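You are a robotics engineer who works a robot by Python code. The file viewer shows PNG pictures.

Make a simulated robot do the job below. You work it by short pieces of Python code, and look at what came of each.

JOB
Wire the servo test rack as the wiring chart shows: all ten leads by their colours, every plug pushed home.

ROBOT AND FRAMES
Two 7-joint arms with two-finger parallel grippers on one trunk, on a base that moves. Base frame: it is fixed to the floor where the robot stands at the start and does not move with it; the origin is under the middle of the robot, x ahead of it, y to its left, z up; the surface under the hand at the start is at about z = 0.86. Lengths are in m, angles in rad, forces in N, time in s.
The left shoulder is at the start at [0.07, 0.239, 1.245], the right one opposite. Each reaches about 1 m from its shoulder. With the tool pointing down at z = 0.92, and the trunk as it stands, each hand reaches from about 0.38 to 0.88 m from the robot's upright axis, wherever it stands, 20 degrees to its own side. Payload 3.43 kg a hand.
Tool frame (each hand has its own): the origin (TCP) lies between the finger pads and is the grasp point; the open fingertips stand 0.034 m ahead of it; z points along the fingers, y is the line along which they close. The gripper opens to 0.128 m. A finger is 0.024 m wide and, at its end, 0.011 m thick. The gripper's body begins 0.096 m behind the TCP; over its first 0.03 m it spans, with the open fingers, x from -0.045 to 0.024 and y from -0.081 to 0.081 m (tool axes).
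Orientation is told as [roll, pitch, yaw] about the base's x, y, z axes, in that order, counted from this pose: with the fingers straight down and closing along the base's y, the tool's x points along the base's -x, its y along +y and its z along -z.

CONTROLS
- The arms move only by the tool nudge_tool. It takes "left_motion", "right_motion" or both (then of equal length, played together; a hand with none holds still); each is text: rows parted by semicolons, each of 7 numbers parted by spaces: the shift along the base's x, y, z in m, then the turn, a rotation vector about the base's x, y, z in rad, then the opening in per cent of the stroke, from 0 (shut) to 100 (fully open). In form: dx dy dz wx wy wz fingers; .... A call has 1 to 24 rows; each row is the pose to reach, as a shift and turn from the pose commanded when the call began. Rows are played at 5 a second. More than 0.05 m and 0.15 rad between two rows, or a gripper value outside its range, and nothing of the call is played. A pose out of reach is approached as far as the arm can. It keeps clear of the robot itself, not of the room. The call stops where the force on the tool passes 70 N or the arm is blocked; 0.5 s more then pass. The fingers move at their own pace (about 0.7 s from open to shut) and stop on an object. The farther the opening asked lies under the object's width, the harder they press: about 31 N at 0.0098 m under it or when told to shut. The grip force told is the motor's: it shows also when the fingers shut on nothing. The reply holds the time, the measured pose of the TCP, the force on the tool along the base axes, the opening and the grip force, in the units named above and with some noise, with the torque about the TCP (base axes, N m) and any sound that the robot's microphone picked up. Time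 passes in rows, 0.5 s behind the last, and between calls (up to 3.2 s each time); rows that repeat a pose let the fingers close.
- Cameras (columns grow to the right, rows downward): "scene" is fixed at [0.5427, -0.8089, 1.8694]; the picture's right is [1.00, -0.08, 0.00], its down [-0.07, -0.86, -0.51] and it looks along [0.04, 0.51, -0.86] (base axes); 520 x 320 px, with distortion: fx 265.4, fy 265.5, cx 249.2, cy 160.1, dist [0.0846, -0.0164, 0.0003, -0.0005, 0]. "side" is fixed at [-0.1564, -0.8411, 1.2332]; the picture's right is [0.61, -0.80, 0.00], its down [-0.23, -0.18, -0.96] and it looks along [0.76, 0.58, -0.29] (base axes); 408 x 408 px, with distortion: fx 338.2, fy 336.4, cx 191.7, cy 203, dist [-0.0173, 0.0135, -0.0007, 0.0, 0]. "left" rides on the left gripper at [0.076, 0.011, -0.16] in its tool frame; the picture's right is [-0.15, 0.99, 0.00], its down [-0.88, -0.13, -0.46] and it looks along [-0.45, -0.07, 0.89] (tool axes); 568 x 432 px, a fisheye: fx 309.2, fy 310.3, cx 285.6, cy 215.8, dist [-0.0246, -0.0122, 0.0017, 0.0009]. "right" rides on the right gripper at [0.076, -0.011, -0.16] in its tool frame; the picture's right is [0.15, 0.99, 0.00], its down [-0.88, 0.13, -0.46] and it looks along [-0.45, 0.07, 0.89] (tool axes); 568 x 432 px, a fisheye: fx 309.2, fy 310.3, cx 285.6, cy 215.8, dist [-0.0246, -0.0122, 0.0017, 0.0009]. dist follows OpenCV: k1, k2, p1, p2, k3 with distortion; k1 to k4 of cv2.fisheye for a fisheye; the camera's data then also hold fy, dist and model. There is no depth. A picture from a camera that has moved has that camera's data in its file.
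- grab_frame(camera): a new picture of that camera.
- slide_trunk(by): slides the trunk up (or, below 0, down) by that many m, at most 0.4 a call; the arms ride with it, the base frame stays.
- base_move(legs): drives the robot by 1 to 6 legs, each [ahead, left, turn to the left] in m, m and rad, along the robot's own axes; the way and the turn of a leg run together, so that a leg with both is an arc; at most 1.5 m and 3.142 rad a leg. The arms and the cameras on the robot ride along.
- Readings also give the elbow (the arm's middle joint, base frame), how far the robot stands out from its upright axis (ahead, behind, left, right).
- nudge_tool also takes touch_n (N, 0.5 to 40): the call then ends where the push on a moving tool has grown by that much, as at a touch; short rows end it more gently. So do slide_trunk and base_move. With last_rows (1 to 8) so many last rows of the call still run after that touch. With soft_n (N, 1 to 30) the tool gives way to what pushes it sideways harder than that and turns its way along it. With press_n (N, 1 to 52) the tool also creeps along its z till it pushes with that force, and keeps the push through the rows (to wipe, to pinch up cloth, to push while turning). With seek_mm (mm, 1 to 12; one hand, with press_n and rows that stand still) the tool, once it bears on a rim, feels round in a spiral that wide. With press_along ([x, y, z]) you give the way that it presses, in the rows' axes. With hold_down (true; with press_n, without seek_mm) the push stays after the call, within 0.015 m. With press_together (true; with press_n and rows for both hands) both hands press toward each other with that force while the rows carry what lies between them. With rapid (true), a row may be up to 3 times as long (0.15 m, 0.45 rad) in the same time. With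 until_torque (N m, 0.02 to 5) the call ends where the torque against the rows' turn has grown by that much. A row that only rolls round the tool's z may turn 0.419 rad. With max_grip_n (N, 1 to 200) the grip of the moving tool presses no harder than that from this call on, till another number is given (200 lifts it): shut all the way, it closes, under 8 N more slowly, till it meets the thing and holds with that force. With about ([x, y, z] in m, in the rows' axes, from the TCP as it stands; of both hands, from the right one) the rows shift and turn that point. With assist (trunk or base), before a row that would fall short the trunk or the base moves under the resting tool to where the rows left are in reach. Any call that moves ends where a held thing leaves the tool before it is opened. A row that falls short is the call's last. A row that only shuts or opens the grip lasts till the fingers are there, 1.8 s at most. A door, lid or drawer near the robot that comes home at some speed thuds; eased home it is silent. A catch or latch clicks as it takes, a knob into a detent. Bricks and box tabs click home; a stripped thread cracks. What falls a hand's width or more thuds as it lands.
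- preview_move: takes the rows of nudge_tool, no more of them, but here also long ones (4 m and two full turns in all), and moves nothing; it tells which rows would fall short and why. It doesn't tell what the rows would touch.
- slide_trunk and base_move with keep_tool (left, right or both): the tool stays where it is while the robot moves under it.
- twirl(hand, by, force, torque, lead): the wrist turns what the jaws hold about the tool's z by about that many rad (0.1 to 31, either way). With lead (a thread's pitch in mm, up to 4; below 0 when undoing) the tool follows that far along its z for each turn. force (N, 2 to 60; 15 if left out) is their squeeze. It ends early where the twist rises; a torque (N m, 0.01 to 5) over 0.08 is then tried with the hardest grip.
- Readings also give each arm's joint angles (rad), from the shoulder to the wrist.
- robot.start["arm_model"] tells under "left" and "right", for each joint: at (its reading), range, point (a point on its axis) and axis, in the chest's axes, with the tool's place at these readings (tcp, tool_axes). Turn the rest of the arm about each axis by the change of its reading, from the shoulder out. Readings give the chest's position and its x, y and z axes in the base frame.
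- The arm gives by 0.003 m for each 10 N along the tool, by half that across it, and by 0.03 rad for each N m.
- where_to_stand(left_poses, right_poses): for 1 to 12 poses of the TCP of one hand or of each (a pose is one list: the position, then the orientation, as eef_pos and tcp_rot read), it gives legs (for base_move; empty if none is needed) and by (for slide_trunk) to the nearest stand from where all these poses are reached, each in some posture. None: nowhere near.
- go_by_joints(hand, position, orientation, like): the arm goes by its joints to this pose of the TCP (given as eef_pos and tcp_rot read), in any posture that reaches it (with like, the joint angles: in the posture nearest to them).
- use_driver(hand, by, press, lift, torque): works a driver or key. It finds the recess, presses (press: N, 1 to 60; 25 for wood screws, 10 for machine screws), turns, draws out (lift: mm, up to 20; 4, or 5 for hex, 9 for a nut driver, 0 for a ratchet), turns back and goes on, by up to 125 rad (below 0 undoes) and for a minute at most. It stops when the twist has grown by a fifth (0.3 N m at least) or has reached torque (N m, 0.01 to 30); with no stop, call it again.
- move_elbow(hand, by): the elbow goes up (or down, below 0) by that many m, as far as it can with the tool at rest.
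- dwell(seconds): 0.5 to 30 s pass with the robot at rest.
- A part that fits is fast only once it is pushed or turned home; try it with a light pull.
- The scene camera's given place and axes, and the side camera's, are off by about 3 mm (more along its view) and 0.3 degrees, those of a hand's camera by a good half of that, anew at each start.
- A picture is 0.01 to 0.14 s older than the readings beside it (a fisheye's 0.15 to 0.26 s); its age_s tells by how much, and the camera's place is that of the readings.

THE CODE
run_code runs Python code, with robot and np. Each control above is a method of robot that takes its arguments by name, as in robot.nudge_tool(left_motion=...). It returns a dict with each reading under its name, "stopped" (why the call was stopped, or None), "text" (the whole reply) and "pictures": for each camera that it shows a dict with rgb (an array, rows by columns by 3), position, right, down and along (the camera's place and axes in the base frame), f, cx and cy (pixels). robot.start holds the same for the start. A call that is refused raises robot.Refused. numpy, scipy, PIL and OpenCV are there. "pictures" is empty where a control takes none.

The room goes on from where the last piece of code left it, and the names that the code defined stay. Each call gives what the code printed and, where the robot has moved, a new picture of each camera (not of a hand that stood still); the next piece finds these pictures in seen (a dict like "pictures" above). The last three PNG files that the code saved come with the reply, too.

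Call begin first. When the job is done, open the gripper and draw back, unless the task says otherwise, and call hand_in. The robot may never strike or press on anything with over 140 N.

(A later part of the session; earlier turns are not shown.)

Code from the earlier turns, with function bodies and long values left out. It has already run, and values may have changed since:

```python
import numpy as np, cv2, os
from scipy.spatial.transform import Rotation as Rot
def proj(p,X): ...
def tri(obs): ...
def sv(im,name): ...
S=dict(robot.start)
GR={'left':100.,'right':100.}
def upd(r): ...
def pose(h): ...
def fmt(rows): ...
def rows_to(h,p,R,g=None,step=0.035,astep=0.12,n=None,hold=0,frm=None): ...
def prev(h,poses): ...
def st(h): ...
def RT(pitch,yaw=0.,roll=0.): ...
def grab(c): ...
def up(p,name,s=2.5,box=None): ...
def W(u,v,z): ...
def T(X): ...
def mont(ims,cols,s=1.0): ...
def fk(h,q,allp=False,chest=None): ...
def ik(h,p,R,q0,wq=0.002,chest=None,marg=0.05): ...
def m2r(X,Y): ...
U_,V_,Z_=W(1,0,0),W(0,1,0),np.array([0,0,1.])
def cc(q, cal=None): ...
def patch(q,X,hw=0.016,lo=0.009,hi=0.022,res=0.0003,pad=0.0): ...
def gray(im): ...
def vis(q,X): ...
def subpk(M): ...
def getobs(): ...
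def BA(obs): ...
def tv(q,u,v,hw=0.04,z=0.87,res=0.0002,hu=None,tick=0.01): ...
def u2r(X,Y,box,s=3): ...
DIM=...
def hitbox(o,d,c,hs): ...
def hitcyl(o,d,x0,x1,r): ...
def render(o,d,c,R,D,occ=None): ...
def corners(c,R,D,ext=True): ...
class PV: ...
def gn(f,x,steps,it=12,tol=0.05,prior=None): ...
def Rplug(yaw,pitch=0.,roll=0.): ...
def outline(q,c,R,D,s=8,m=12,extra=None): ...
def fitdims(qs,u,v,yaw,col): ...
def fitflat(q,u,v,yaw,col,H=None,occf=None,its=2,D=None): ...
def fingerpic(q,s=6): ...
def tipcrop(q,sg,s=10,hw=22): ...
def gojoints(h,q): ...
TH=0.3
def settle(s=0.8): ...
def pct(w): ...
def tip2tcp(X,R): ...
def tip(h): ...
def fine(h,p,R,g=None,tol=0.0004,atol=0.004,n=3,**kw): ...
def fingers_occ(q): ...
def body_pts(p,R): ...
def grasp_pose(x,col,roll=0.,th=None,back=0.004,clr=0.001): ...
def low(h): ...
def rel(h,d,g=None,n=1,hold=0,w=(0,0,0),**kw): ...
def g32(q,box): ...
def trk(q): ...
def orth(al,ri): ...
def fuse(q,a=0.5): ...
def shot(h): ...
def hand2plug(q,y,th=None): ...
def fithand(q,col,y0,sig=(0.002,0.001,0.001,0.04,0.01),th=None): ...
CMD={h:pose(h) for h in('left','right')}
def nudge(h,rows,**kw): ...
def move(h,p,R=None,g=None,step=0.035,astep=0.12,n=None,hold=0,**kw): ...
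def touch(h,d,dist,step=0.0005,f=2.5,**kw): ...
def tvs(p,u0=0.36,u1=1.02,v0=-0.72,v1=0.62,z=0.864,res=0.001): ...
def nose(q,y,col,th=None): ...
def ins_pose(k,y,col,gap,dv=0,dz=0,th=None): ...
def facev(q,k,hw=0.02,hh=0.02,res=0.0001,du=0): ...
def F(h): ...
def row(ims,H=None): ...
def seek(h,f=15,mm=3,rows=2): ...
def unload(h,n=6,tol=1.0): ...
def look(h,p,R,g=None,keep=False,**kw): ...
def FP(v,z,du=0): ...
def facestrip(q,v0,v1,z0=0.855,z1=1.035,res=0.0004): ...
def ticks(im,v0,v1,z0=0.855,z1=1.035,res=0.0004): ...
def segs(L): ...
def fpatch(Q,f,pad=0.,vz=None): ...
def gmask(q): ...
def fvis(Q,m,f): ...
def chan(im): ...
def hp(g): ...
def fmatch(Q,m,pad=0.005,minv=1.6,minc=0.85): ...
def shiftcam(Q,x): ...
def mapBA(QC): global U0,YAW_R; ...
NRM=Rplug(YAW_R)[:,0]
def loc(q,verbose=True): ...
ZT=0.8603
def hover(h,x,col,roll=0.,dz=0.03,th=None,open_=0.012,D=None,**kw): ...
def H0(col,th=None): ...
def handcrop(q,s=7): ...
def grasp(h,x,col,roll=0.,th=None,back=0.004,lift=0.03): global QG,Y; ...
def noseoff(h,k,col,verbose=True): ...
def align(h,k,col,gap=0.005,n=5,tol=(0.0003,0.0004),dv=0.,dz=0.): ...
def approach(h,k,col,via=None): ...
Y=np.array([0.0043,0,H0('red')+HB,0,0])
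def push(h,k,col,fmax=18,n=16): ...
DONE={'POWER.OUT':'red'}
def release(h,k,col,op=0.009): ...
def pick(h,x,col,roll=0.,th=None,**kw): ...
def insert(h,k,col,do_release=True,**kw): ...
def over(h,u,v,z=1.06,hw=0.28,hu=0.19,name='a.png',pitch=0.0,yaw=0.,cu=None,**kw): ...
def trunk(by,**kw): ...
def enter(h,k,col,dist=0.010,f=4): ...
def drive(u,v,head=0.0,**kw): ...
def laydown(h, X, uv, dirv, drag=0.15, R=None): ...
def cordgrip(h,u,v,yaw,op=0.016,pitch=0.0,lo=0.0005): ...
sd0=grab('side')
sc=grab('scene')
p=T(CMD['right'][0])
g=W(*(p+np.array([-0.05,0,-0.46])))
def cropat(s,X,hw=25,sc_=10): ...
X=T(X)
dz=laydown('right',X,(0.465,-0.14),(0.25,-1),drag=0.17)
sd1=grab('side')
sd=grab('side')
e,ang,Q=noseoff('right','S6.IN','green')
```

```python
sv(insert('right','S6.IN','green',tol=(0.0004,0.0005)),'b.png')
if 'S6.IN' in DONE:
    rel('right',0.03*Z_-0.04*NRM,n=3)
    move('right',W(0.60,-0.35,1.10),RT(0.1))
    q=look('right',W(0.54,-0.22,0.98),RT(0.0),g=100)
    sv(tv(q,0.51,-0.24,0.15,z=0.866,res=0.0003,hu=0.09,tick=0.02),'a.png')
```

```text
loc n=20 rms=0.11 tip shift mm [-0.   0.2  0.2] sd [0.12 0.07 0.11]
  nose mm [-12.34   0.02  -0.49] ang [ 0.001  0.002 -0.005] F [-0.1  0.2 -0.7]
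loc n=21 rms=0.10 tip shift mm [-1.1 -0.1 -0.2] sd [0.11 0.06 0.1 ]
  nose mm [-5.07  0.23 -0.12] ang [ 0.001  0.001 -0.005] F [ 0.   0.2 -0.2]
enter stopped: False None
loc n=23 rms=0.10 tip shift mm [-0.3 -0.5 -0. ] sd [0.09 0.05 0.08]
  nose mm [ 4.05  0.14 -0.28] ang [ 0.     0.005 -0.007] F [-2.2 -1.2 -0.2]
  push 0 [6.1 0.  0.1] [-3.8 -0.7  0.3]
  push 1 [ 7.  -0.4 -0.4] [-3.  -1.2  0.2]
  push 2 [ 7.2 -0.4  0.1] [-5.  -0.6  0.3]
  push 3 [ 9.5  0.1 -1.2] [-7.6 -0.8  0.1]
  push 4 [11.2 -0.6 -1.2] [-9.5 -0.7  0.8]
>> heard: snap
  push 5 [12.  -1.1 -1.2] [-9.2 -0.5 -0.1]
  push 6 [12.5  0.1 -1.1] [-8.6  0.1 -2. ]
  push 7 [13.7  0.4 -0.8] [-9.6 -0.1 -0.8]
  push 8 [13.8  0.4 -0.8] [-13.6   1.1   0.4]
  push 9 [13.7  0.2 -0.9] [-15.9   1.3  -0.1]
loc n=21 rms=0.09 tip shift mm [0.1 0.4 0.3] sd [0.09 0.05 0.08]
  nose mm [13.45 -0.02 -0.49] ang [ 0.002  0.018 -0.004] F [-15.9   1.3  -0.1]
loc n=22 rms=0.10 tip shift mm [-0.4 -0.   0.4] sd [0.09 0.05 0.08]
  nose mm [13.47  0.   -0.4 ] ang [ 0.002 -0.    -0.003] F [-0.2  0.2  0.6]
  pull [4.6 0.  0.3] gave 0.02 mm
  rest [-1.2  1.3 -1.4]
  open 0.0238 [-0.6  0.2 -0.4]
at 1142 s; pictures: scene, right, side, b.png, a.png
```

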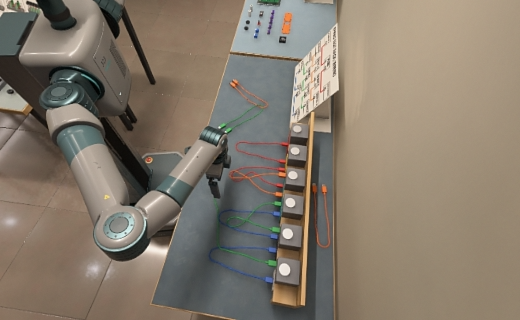

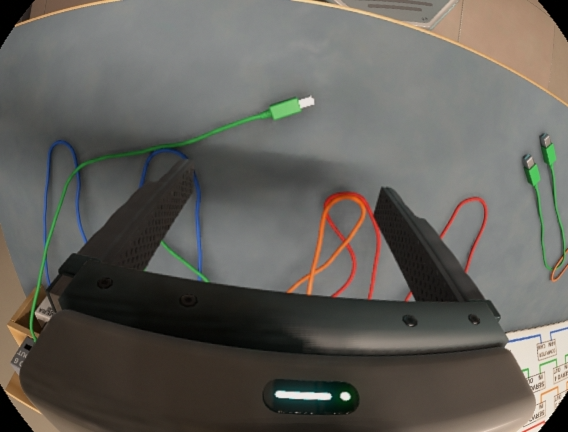

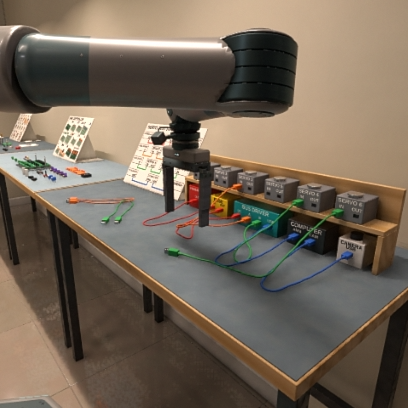

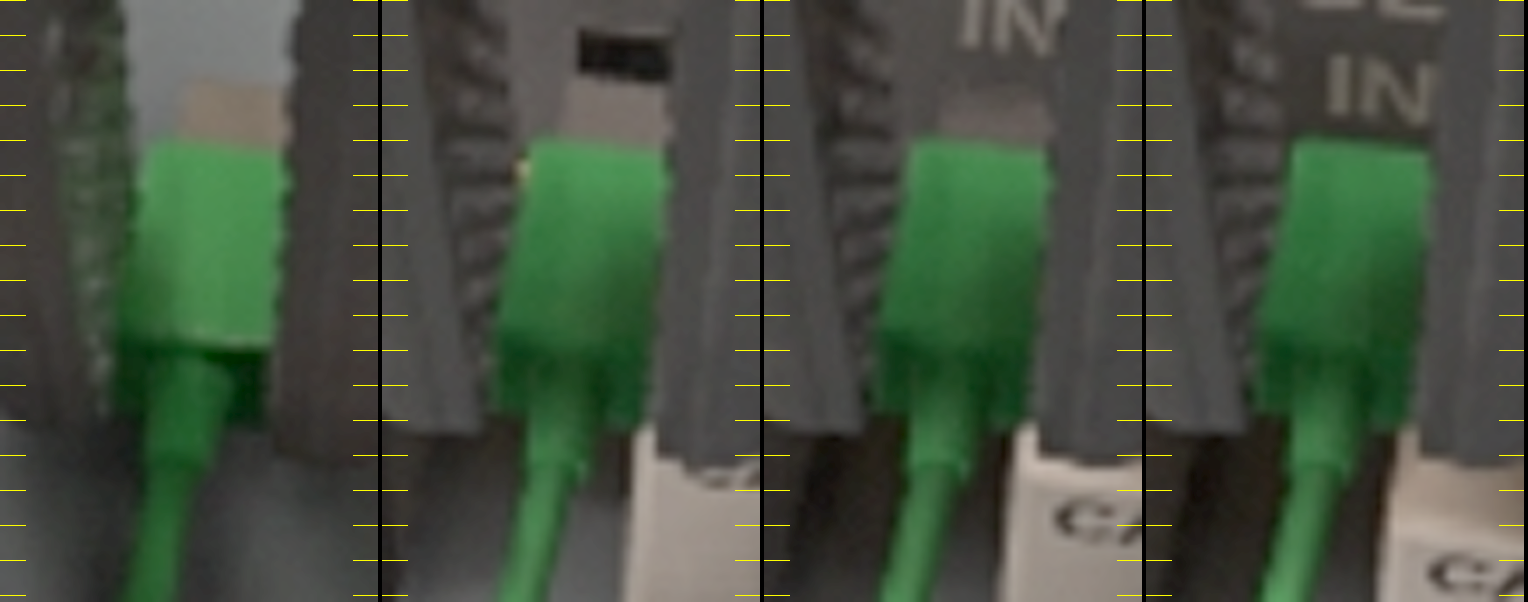

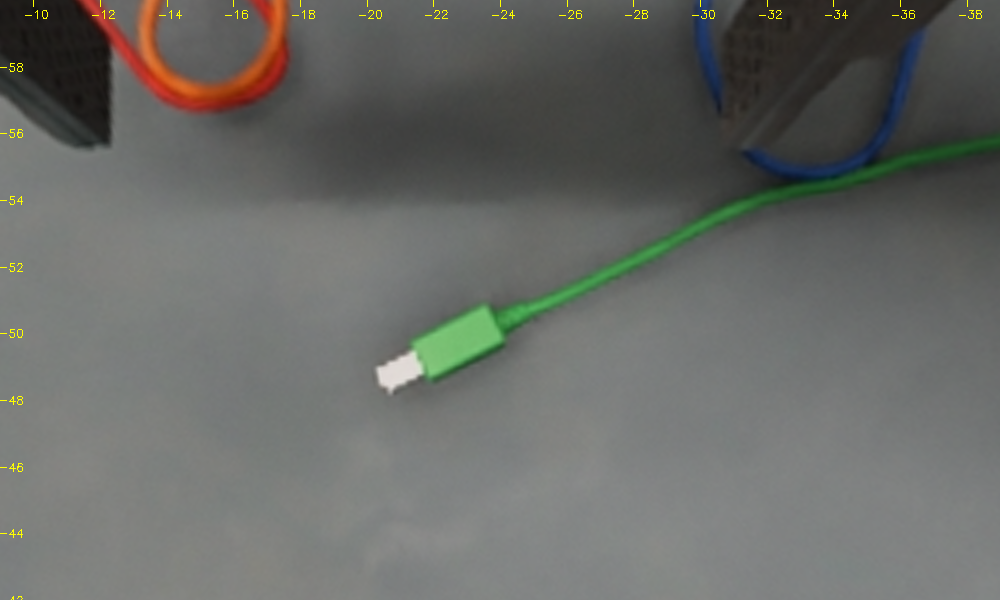

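```python
import inspect
h='right'
q=look(h,W(0.52,-0.227,0.95),RT(0,0),g=100)
sv(tv(q,0.497,-0.227,0.06,z=0.868,res=0.00015,hu=0.05),'a.png')
sv(q['rgb'],'b.png')
```

```text
at 1144 s; pictures: scene, right, side, a.png, b.png
```

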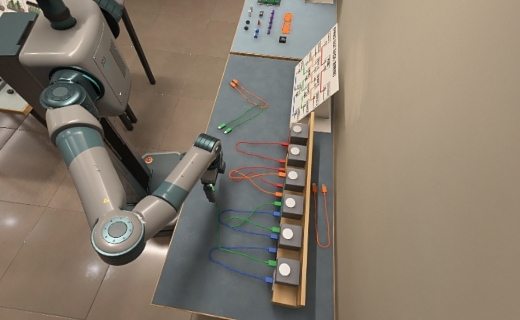

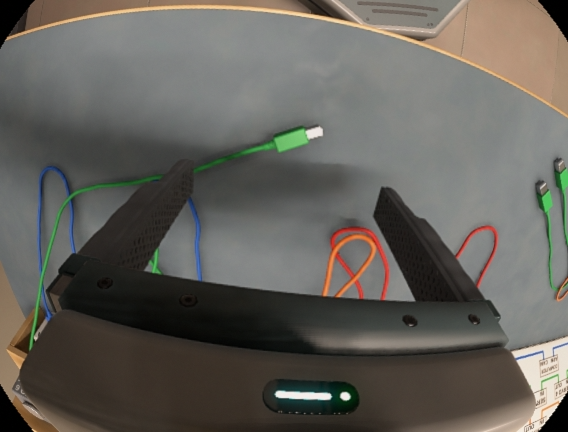

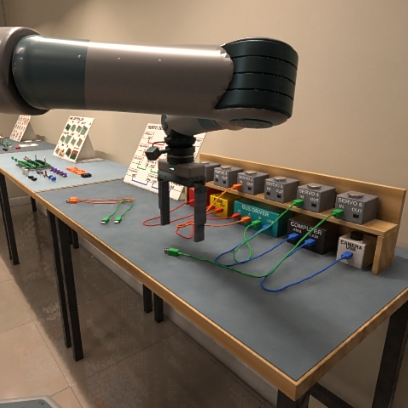

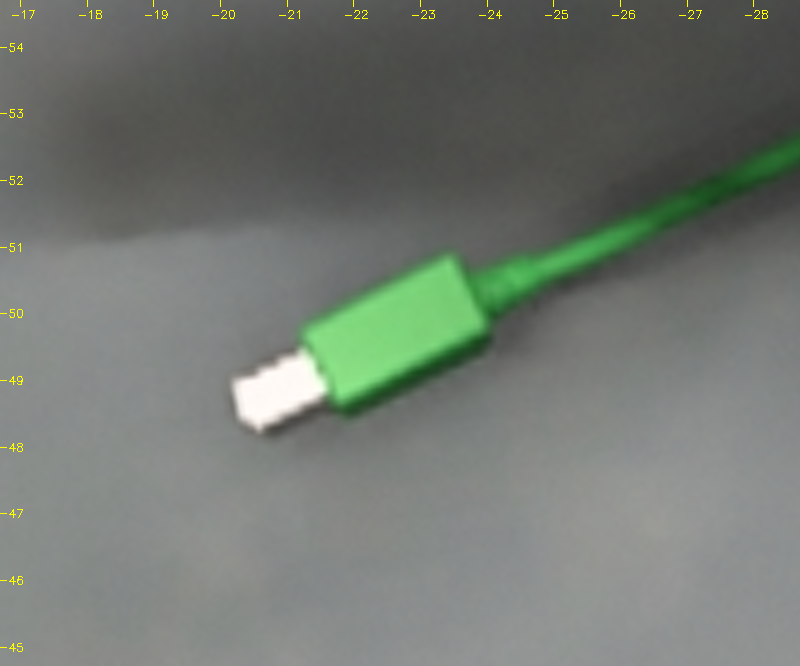

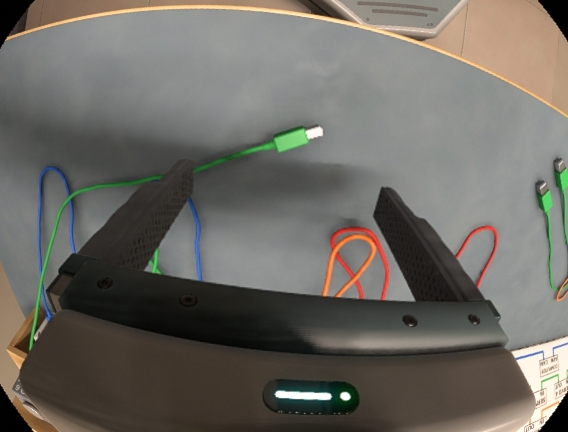

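```python
DS=dict(DIM['green']); DS.update(W=0.011,H=0.015,nw=0.0077,nh=0.0117)
x=np.array([0.497,-0.227,2.05])
move(h,W(0.51,-0.24,0.99),RT(TH,2.05),g=pct(0.04))
x,q,im=hover(h,x,'green',dz=0.04,D=DS,open_=0.029)
def tipover(h,x,sgn=1,op=0.04):
    # sgn=+1: plug falls toward its left (+y of plug)
    Rp=Rplug(x[2]); d=sgn*Rp[:,1]; R=RT(0,x[2])
    c=W(x[0],x[1],ZT)+d*(op/2-0.0055-0.003)
    p=tip2tcp(c+[0,0,0.008],R)
    move(h,p+[0,0,0.025],R,g=pct(op),hold=1); move(h,p,R,step=0.006,hold=2); print('low',low(h),S[h+'_gripper_width'])
    rows=[list(d*a+Z_*b)+[0,0,0,GR[h]] for a,b in [(0.002,0),(0.003,0.0005),(0.0045,0.002),(0.006,0.0035),(0.0075,0.005),(0.009,0.006),(0.011,0.007),(0.013,0.0075),(0.015,0.008),(0.015,0.012),(0.015,0.025),(0.015,0.04)]]
    nudge(h,rows); settle(0.6)
tipover(h,x,1)
q=shot(h)
sv(row([im,tv(q,x[0],x[1],0.04,z=0.868,res=0.00015,hu=0.04)]),'a.png')
```

```text
plug [ 0.4958 -0.2265  2.0218] rms 3.9 shift [-0.0012  0.0005 -0.0282]
low 0.8677919213106062 0.0402
at 1156 s; pictures: scene, right, side, a.png
```

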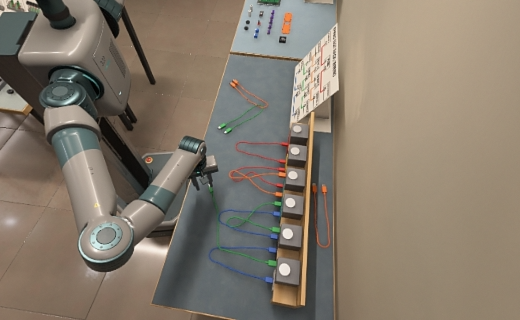

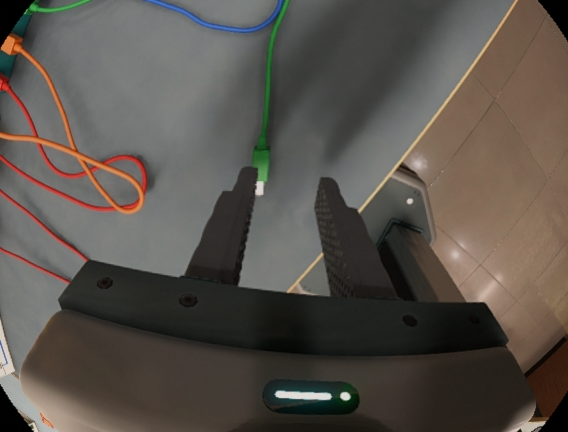

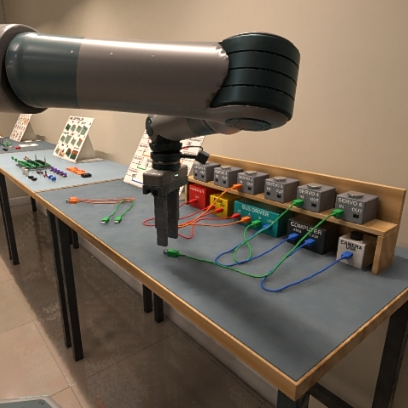

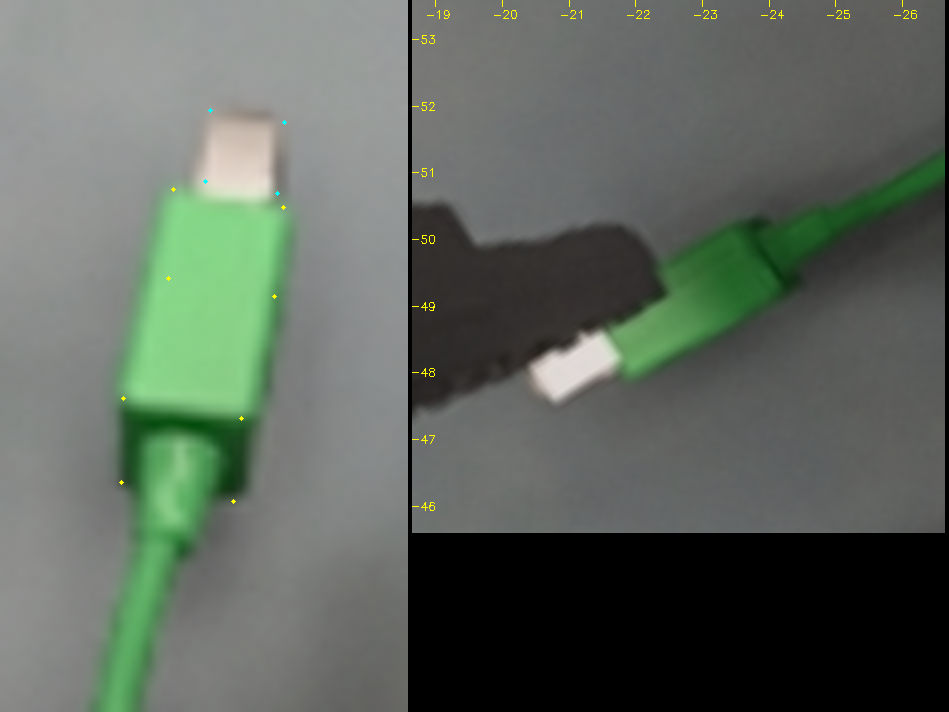

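```python
x=np.array([0.489,-0.229,2.02])
x,q,im=hover(h,x,'green',dz=0.04,D=DS,open_=0.019)
x,q,im=hover(h,x,'green',dz=0.022,D=DS,open_=0.019)
sv(im,'b.png')
def rollover(h,x,sgn=1,ang=0.83,hg=0.0118):
    Rp=Rplug(x[2]); d=sgn*Rp[:,1]; ax=np.cross(Z_,d); R=RT(0,x[2])
    c=W(x[0],x[1],ZT); p=tip2tcp(c+[0,0,hg],R)
    move(h,p+[0,0,0.015],R,g=pct(0.025),hold=1); move(h,p,R,step=0.006,hold=2); print('low',low(h))
    rel(h,[0,0,0],g=0,hold=4); print('w',S[h+'_gripper_width'],F(h))
    piv=c+d*0.0055
    rel(h,[0,0,0.002],n=1)
    rows=[]; p0,R0_=CMD[h]
    for a in np.linspace(0,ang,10)[1:]:
        Q=Rot.from_rotvec(ax*a).as_matrix(); pp=piv+Q@(p-piv)+[0,0,0.002]
        rows.append(list(pp-p0)+list(ax*a)+[0])
    return rows,ax,d
rows,ax,d=rollover(h,x,1)
txt=';'.join(' '.join('%.5f'%a for a in r) for r in rows)
print(robot.preview_move(right_motion=txt)['text'])
```

```text
plug [ 0.4915 -0.2296  2.0531] rms 3.9 shift [ 0.0025 -0.0006  0.0331]
plug [ 0.4914 -0.2299  2.0738] rms 3.8 shift [-0.0001 -0.0003  0.0206]
low 0.8726760680159773
w 0.0116 [ 0.4 -0.2  1.1]
right hand would fall short: row 6, 7, 8, 9 (row 6: joint 4 at its end (1 is at the shoulder); short by 0.005 m and 0.087 rad; the last pose is in reach with the trunk moved by 0.05 m; with assist the robot looks for a place from which the rows are in reach)
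at 1164 s; pictures: scene, right, side, b.png
```

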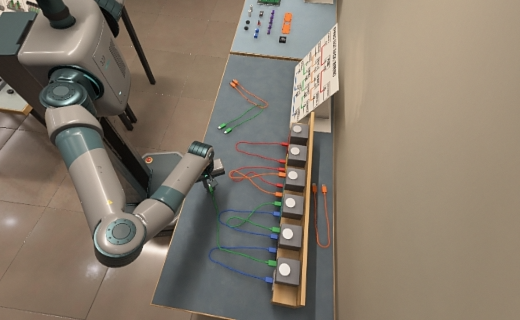

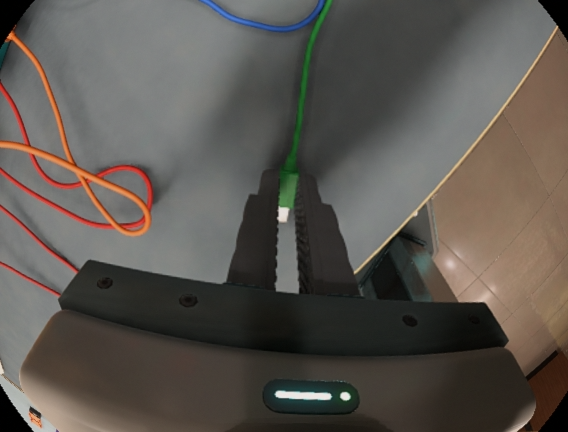

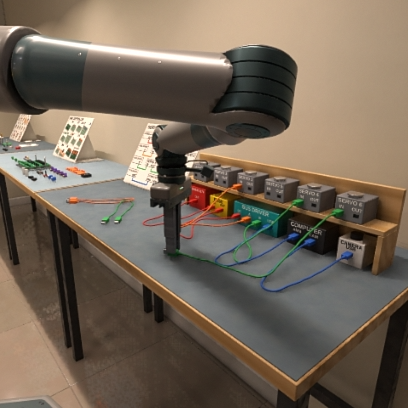

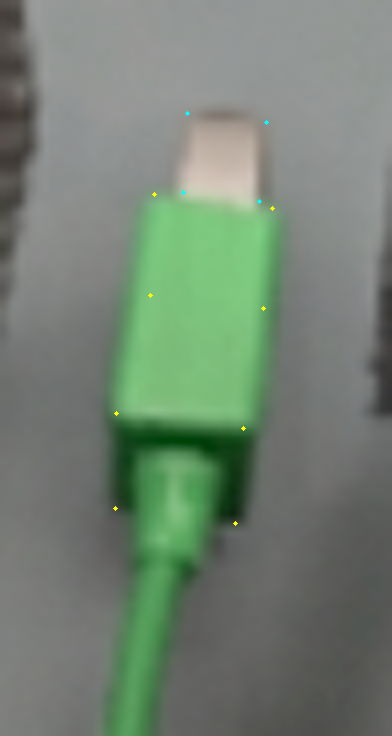

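```python
pg,Rg=CMD[h]
rel(h,[0,0,0.012],n=2)
trunk(0.07,keep_tool='right')
move(h,pg,Rg,step=0.005,hold=2); print(low(h))
print(robot.preview_move(right_motion=txt)['text'])
```

```text
0.8735348211604563
every row is in reach
at 1168 s; pictures: scene, left, side
```

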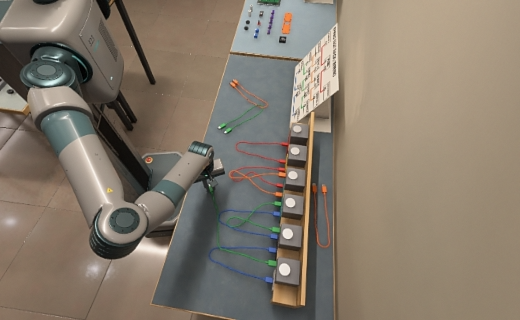

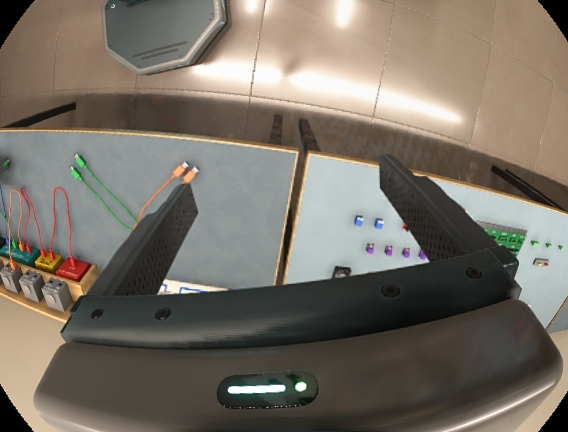

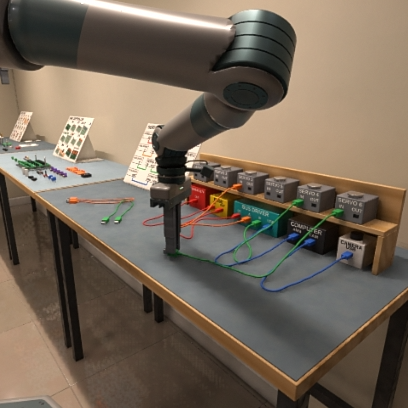

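```python
nudge(h,rows+[rows[-1]]*2); print('low',low(h),F(h),S[h+'_gripper_width'])
q1=shot(h)
r=touch(h,[0,0,-1],0.004,f=1.5); print(r['stopped'],low(h))
R=CMD[h][1]; up=R[:,1]*np.sign(R[2,1])
rel(h,up*0.004+Z_*0.0005,g=pct(0.019),n=3,hold=2); q2=shot(h)
rel(h,-R[:,2]*0.012,n=6); rel(h,-R[:,2]*0.02+Z_*0.02,n=3); settle(0.5)
move(h,W(0.50,-0.24,0.98),RT(TH,2.05),g=pct(0.04))
x,q,im=hover(h,np.array([0.482,-0.235,2.05]),'green',dz=0.06,open_=0.025)
sv(row([handcrop(q1),handcrop(q2),im]),'a.png')
```

```text
low 0.8639261330435699 [ 0.2 -0.1  0.1] 0.0116
stopped in row 6 (right hand): the force on the tool changed by as much as was asked; the commanded pose now lies on the row's line, as far along as the tool got 0.8628023314548378
plug [ 0.4795 -0.2323  2.084 ] rms 5.8 shift [-0.0025  0.0027  0.034 ]
at 1180 s; pictures: scene, right, side, a.png
```

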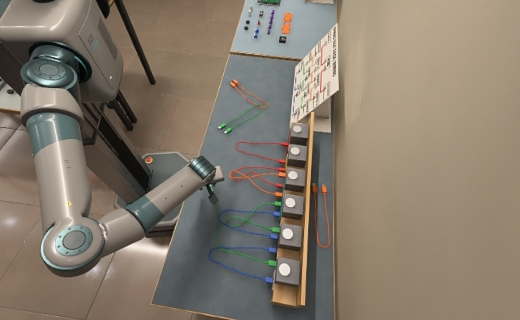

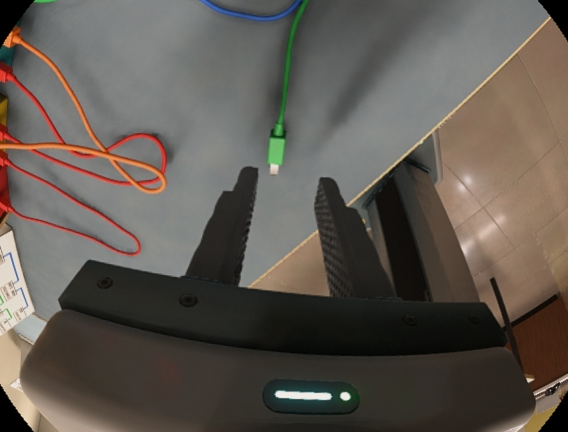

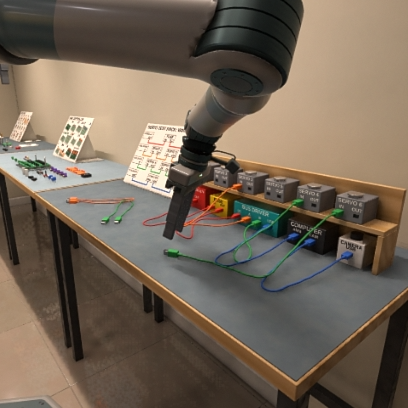

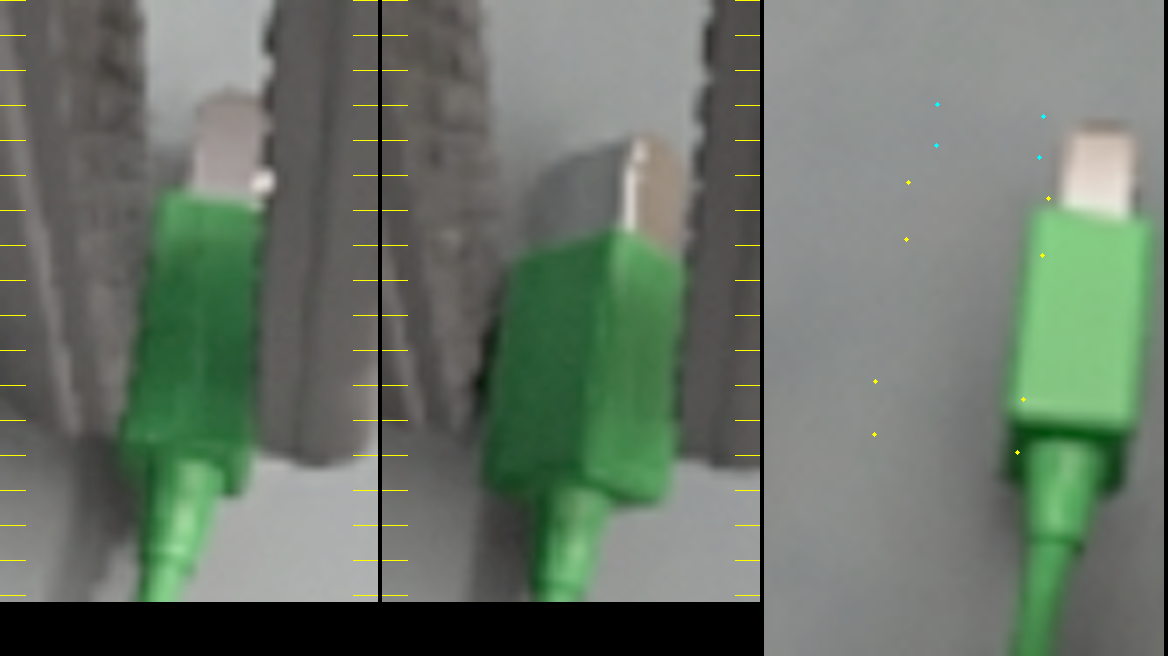

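```python
x=np.array([0.495,-0.228,2.05])
x,q,im=hover(h,x,'green',dz=0.04,D=DS,open_=0.029)
def tipover(h,x,sgn=1,op=0.06):
    Rp=Rplug(x[2]); d=sgn*Rp[:,1]; R=RT(0,x[2])
    c=W(x[0],x[1],ZT)+d*(op/2-0.006-0.003)
    p=tip2tcp(c+[0,0,0.008],R)
    move(h,p+[0,0,0.025],R,g=pct(op),hold=1); move(h,p,R,step=0.006,hold=2); print('low',low(h),S[h+'_gripper_width'])
    rows=[list(d*a+Z_*b)+[0,0,0,GR[h]] for a,b in [(0.002,0),(0.003,0.0005),(0.0045,0.002),(0.006,0.0035),(0.0075,0.0048),(0.009,0.0055),(0.011,0.006),(0.013,0.006),(0.015,0.006),(0.017,0.006),(0.019,0.006),(0.021,0.0058),(0.023,0.0055),(0.026,0.005),(0.029,0.005),(0.029,0.012),(0.029,0.025),(0.029,0.04)]]
    nudge(h,rows); settle(0.6)
    return d
d=tipover(h,x,-1)
x2=x.copy(); x2[:2]+=T(d)[:2]*0.017
p,R=grasp_pose(x2,'green'); q=look(h,p+[0,0,0.06],R,g=pct(0.05))
sv(row([im,tv(q,x2[0],x2[1],0.04,z=0.868,res=0.00015,hu=0.04)]),'a.png')
```

```text
plug [ 0.4907 -0.2296  2.0712] rms 3.4 shift [-0.0043 -0.0016  0.0212]
low 0.8684735133607615 0.0597
at 1192 s; pictures: scene, right, side, a.png
```

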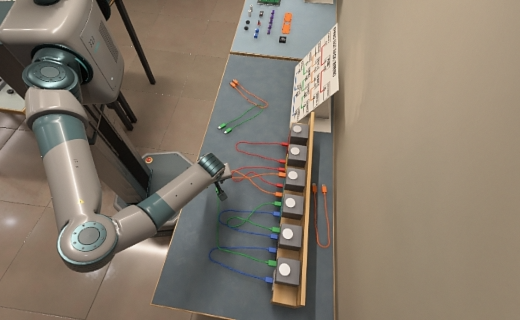

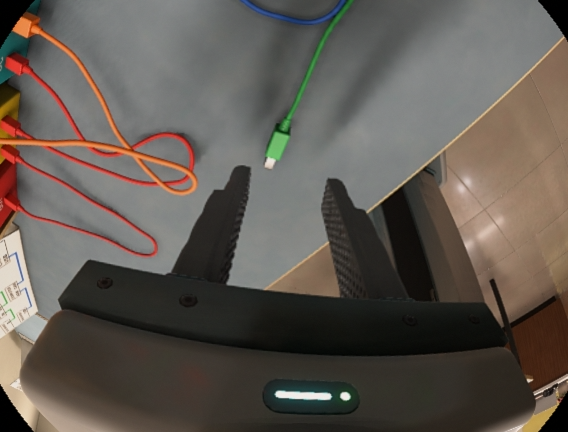

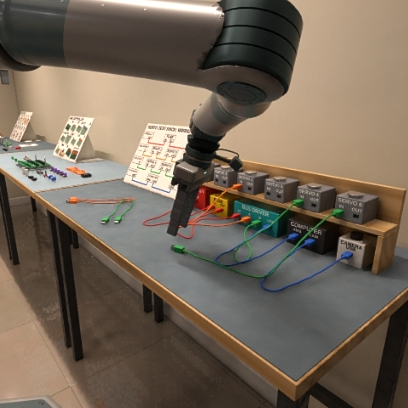

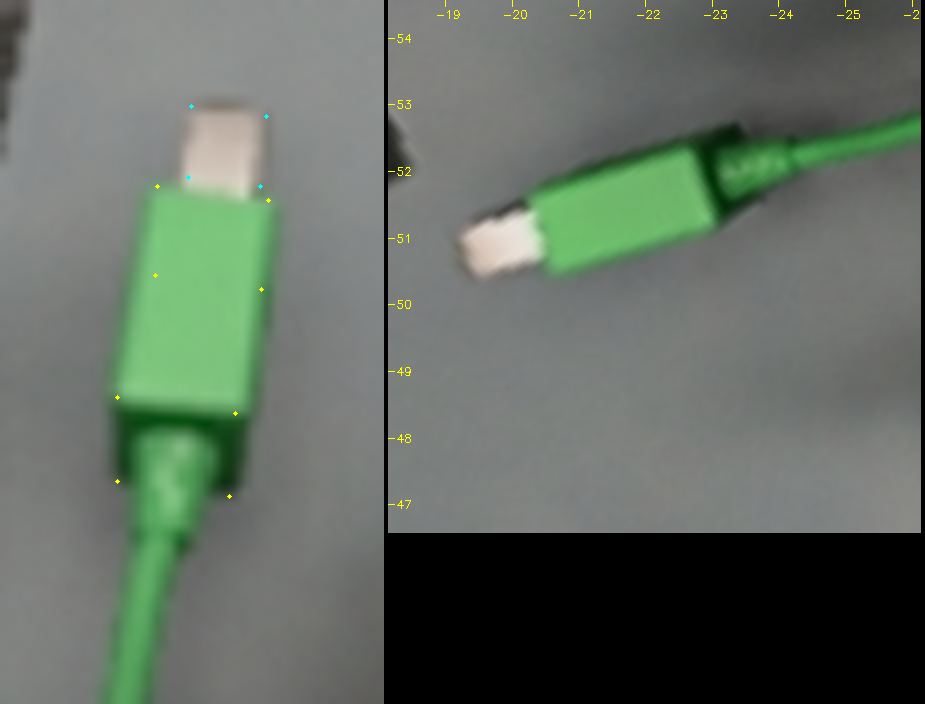

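```python
DS.update(W=0.012)
x=np.array([0.516,-0.216,1.87])
x,q,im=hover(h,x,'green',dz=0.04,D=DS,open_=0.029)
x,q,im=hover(h,x,'green',dz=0.025,D=DS,open_=0.029)
def arcover(h,x,sgn=1,op=0.05,ov=0.0035):
    Rp=Rplug(x[2]); d=sgn*Rp[:,1]; R=RT(0,x[2])
    c=W(x[0],x[1],ZT)+d*(0.006-ov-op/2)
    p=tip2tcp(c+[0,0,0.019],R)
    move(h,p+[0,0,0.012],R,g=pct(op),hold=1); move(h,p,R,step=0.006,hold=2)
    r=touch(h,[0,0,-1],0.006,f=1.5); print(r['stopped'] is not None,'low',low(h)-ZT,F(h))
    if r['stopped'] is None: raise Exception('no touch')
    q0=shot(h)
    r0=np.hypot(ov,0.015); a0=-np.arctan2(ov,0.015)
    rows=[list(d*r0*(np.sin(a)-np.sin(a0))+Z_*(r0*(np.cos(a)-np.cos(a0))-0.0005))+[0,0,0,GR[h]] for a in np.linspace(a0,1.0,14)[1:]]
    nudge(h,rows[:7]+[rows[6]]); print(F(h)); q1=shot(h)
    rr=np.array(rows); rr[:,:3]-=rr[6,:3]
    nudge(h,[list(a) for a in rr[7:]]+[list(rr[-1])]); print(F(h)); q2=shot(h)
    rel(h,d*0.006,n=3); rel(h,Z_*0.035,n=3); settle(0.5)
    return d,[q0,q1,q2]
d,qs=arcover(h,x,1)
x2=x.copy(); x2[:2]+=T(d)[:2]*0.012
p,R=grasp_pose(x2,'green'); q=look(h,p+[0,0,0.06],R,g=pct(0.05))
sv(row([tv(a,x[0],x[1],0.035,z=0.868,res=0.00016,hu=0.04) for a in qs+[q]]),'a.png')
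```

```text
plug [ 0.5172 -0.221   1.8406] rms 3.1 shift [ 0.0012 -0.005  -0.0294]
plug [ 0.5159 -0.22    1.8463] rms 3.6 shift [-0.0013  0.001   0.0056]
True low 0.01566716700547366 [-0.1 -0.1 -0.2]
[-0.1 -0.1 -0.2]
[-0.1 -0.1 -0.2]
at 1208 s; pictures: scene, right, side, a.png
```

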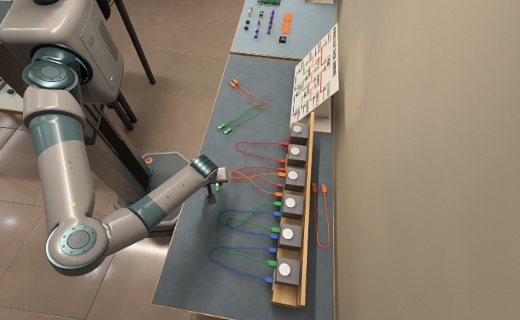

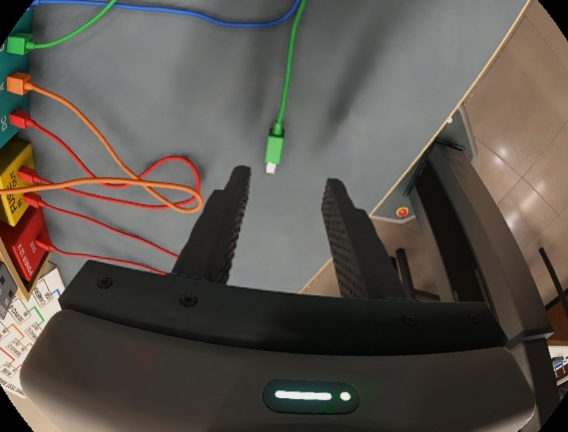

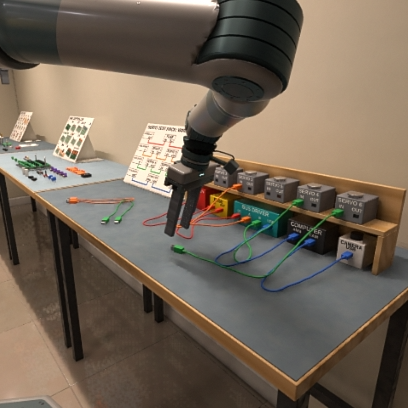

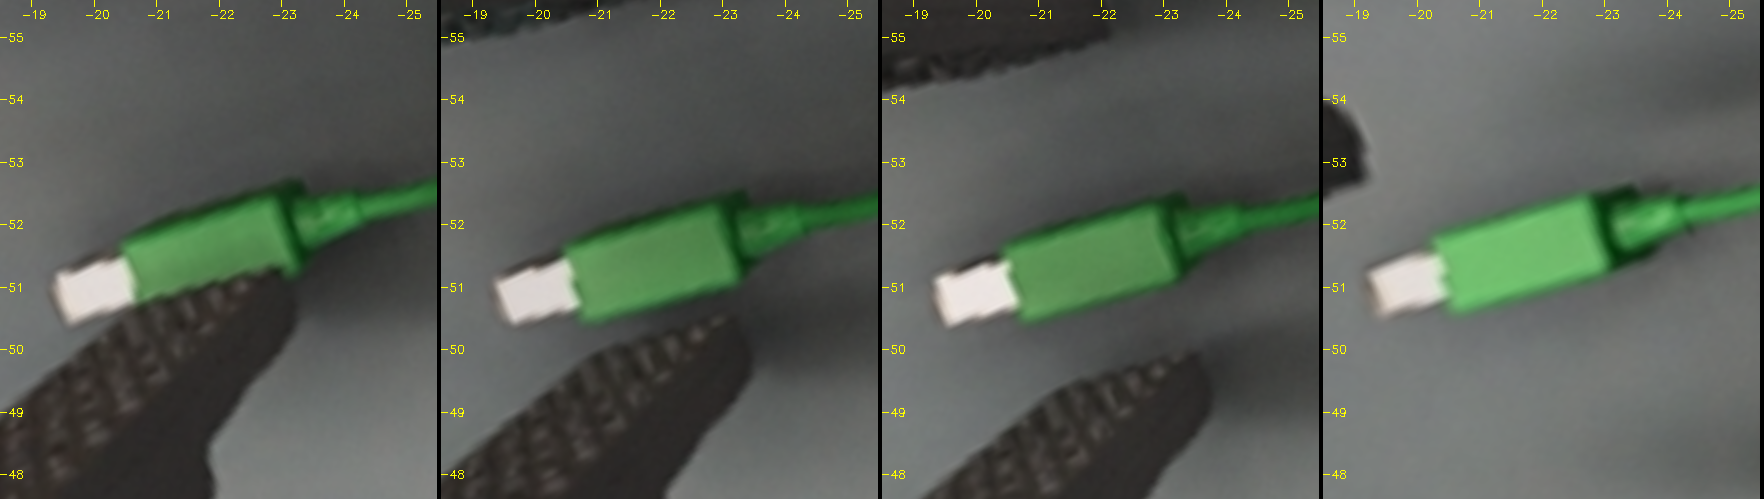

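```python
x,q,im=hover(h,x,'green',dz=0.025,D=DS,open_=0.029)
def arcover(h,x,sgn=1,op=0.05,ov=0.005,pre=0.0016):
    Rp=Rplug(x[2]); d=sgn*Rp[:,1]; R=RT(0,x[2])
    c=W(x[0],x[1],ZT)+d*(0.006-ov-op/2)
    p=tip2tcp(c+[0,0,0.019],R)
    move(h,p+[0,0,0.012],R,g=pct(op),hold=1); move(h,p,R,step=0.006,hold=2)
    r=touch(h,[0,0,-1],0.006,f=1.5); print(r['stopped'] is not None,'low',low(h)-ZT,F(h))
    if r['stopped'] is None: raise Exception('no touch')
    rel(h,[0,0,-pre],n=2,hold=3); print('pre',F(h),low(h)-ZT)
    q0=shot(h)
    r0=np.hypot(ov,0.015); a0=-np.arctan2(ov,0.015)
    rows=[list(d*r0*(np.sin(a)-np.sin(a0))+Z_*(r0*(np.cos(a)-np.cos(a0))))+[0,0,0,GR[h]] for a in np.linspace(a0,0.95,14)[1:]]
    nudge(h,rows[:7]+[rows[6]]*2); print(F(h)); q1=shot(h)
    rr=np.array(rows); rr[:,:3]-=rr[6,:3]
    nudge(h,[list(a) for a in rr[7:]]+[list(rr[-1])]*2); print(F(h)); q2=shot(h)
    rel(h,d*0.006,n=3); rel(h,Z_*0.035,n=3); settle(0.5)
    return d,[q0,q1,q2]
d,qs=arcover(h,x,1)
x2=x.copy(); x2[:2]+=T(d)[:2]*0.012
p,R=grasp_pose(x2,'green'); q=look(h,p+[0,0,0.06],R,g=pct(0.05))
sv(row([tv(a,x[0],x[1],0.035,z=0.868,res=0.00016,hu=0.04) for a in qs+[q]]),'a.png')
```

```text
plug [ 0.5162 -0.2216  1.821 ] rms 3.7 shift [ 0.0003 -0.0016 -0.0253]
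True low 0.0146433350869003 [ 0.   0.2 -0.2]
pre [-0.2  0.2  3.7] 0.01437606801597735
[-1.6 -0.3  4.3]
[ 0.3  0.2 -0.2]
at 1224 s; pictures: scene, side, a.png
```

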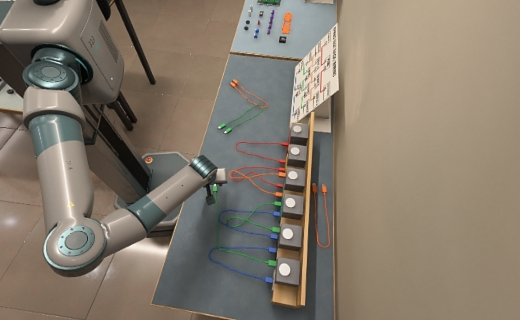

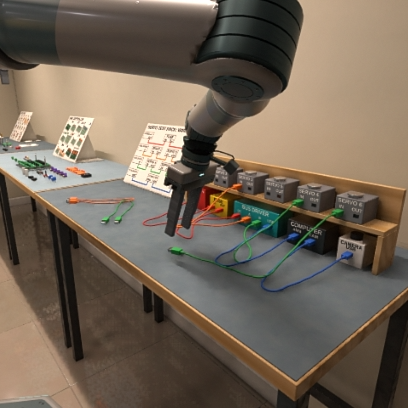

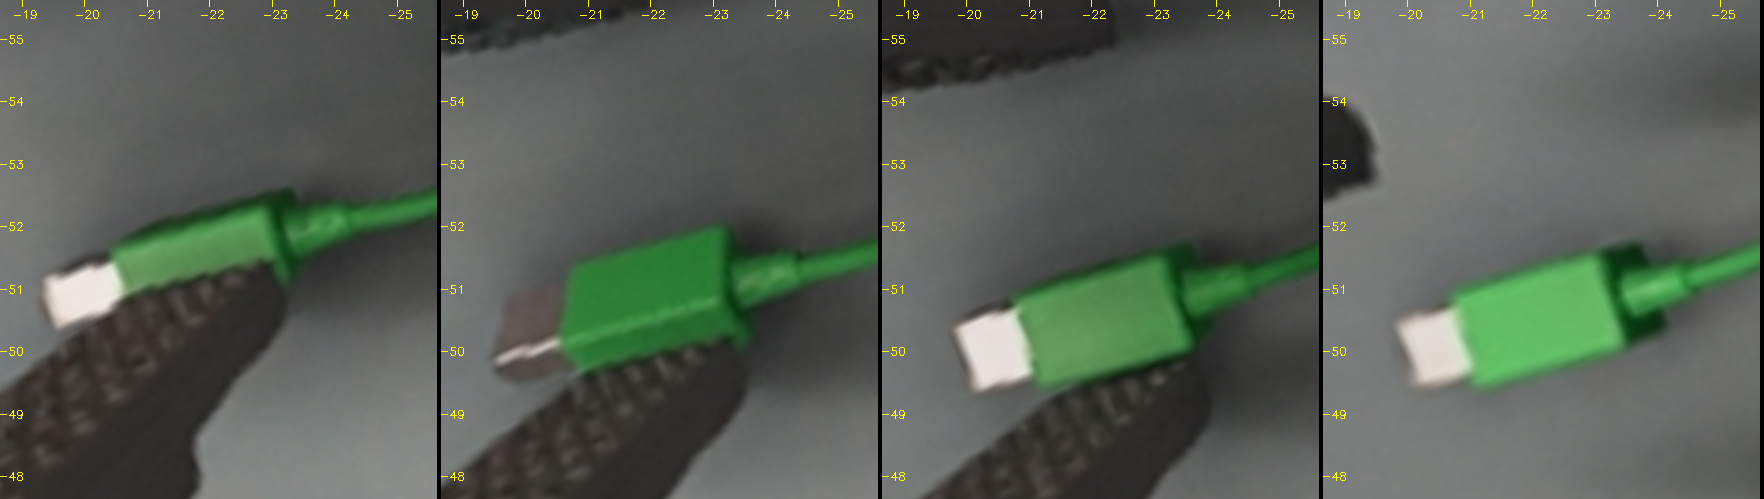

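```python
col='green'
move(h,W(0.505,-0.24,1.02),RT(TH,1.86),g=pct(0.027))
trunk(-0.07,keep_tool='right')
im=pick(h,[0.505,-0.224,1.86],col); sv(im,'a.png')
Y[2]+=0.0002
```

```text
plug [ 0.5065 -0.2238  1.8365] rms 3.8 shift [ 0.0015  0.0002 -0.0235]
plug [ 0.5061 -0.2223  1.841 ] rms 3.0 shift [-0.0005  0.0015  0.0045]
touch: True low 0.8608
width 0.0146 F [-0.3 -0.1  0.2] low 0.8610
on table [ 0.004   0.0002  0.002  -0.      0.0111] rms 3.5
at 1239 s; pictures: scene, right, left, side, a.png
```

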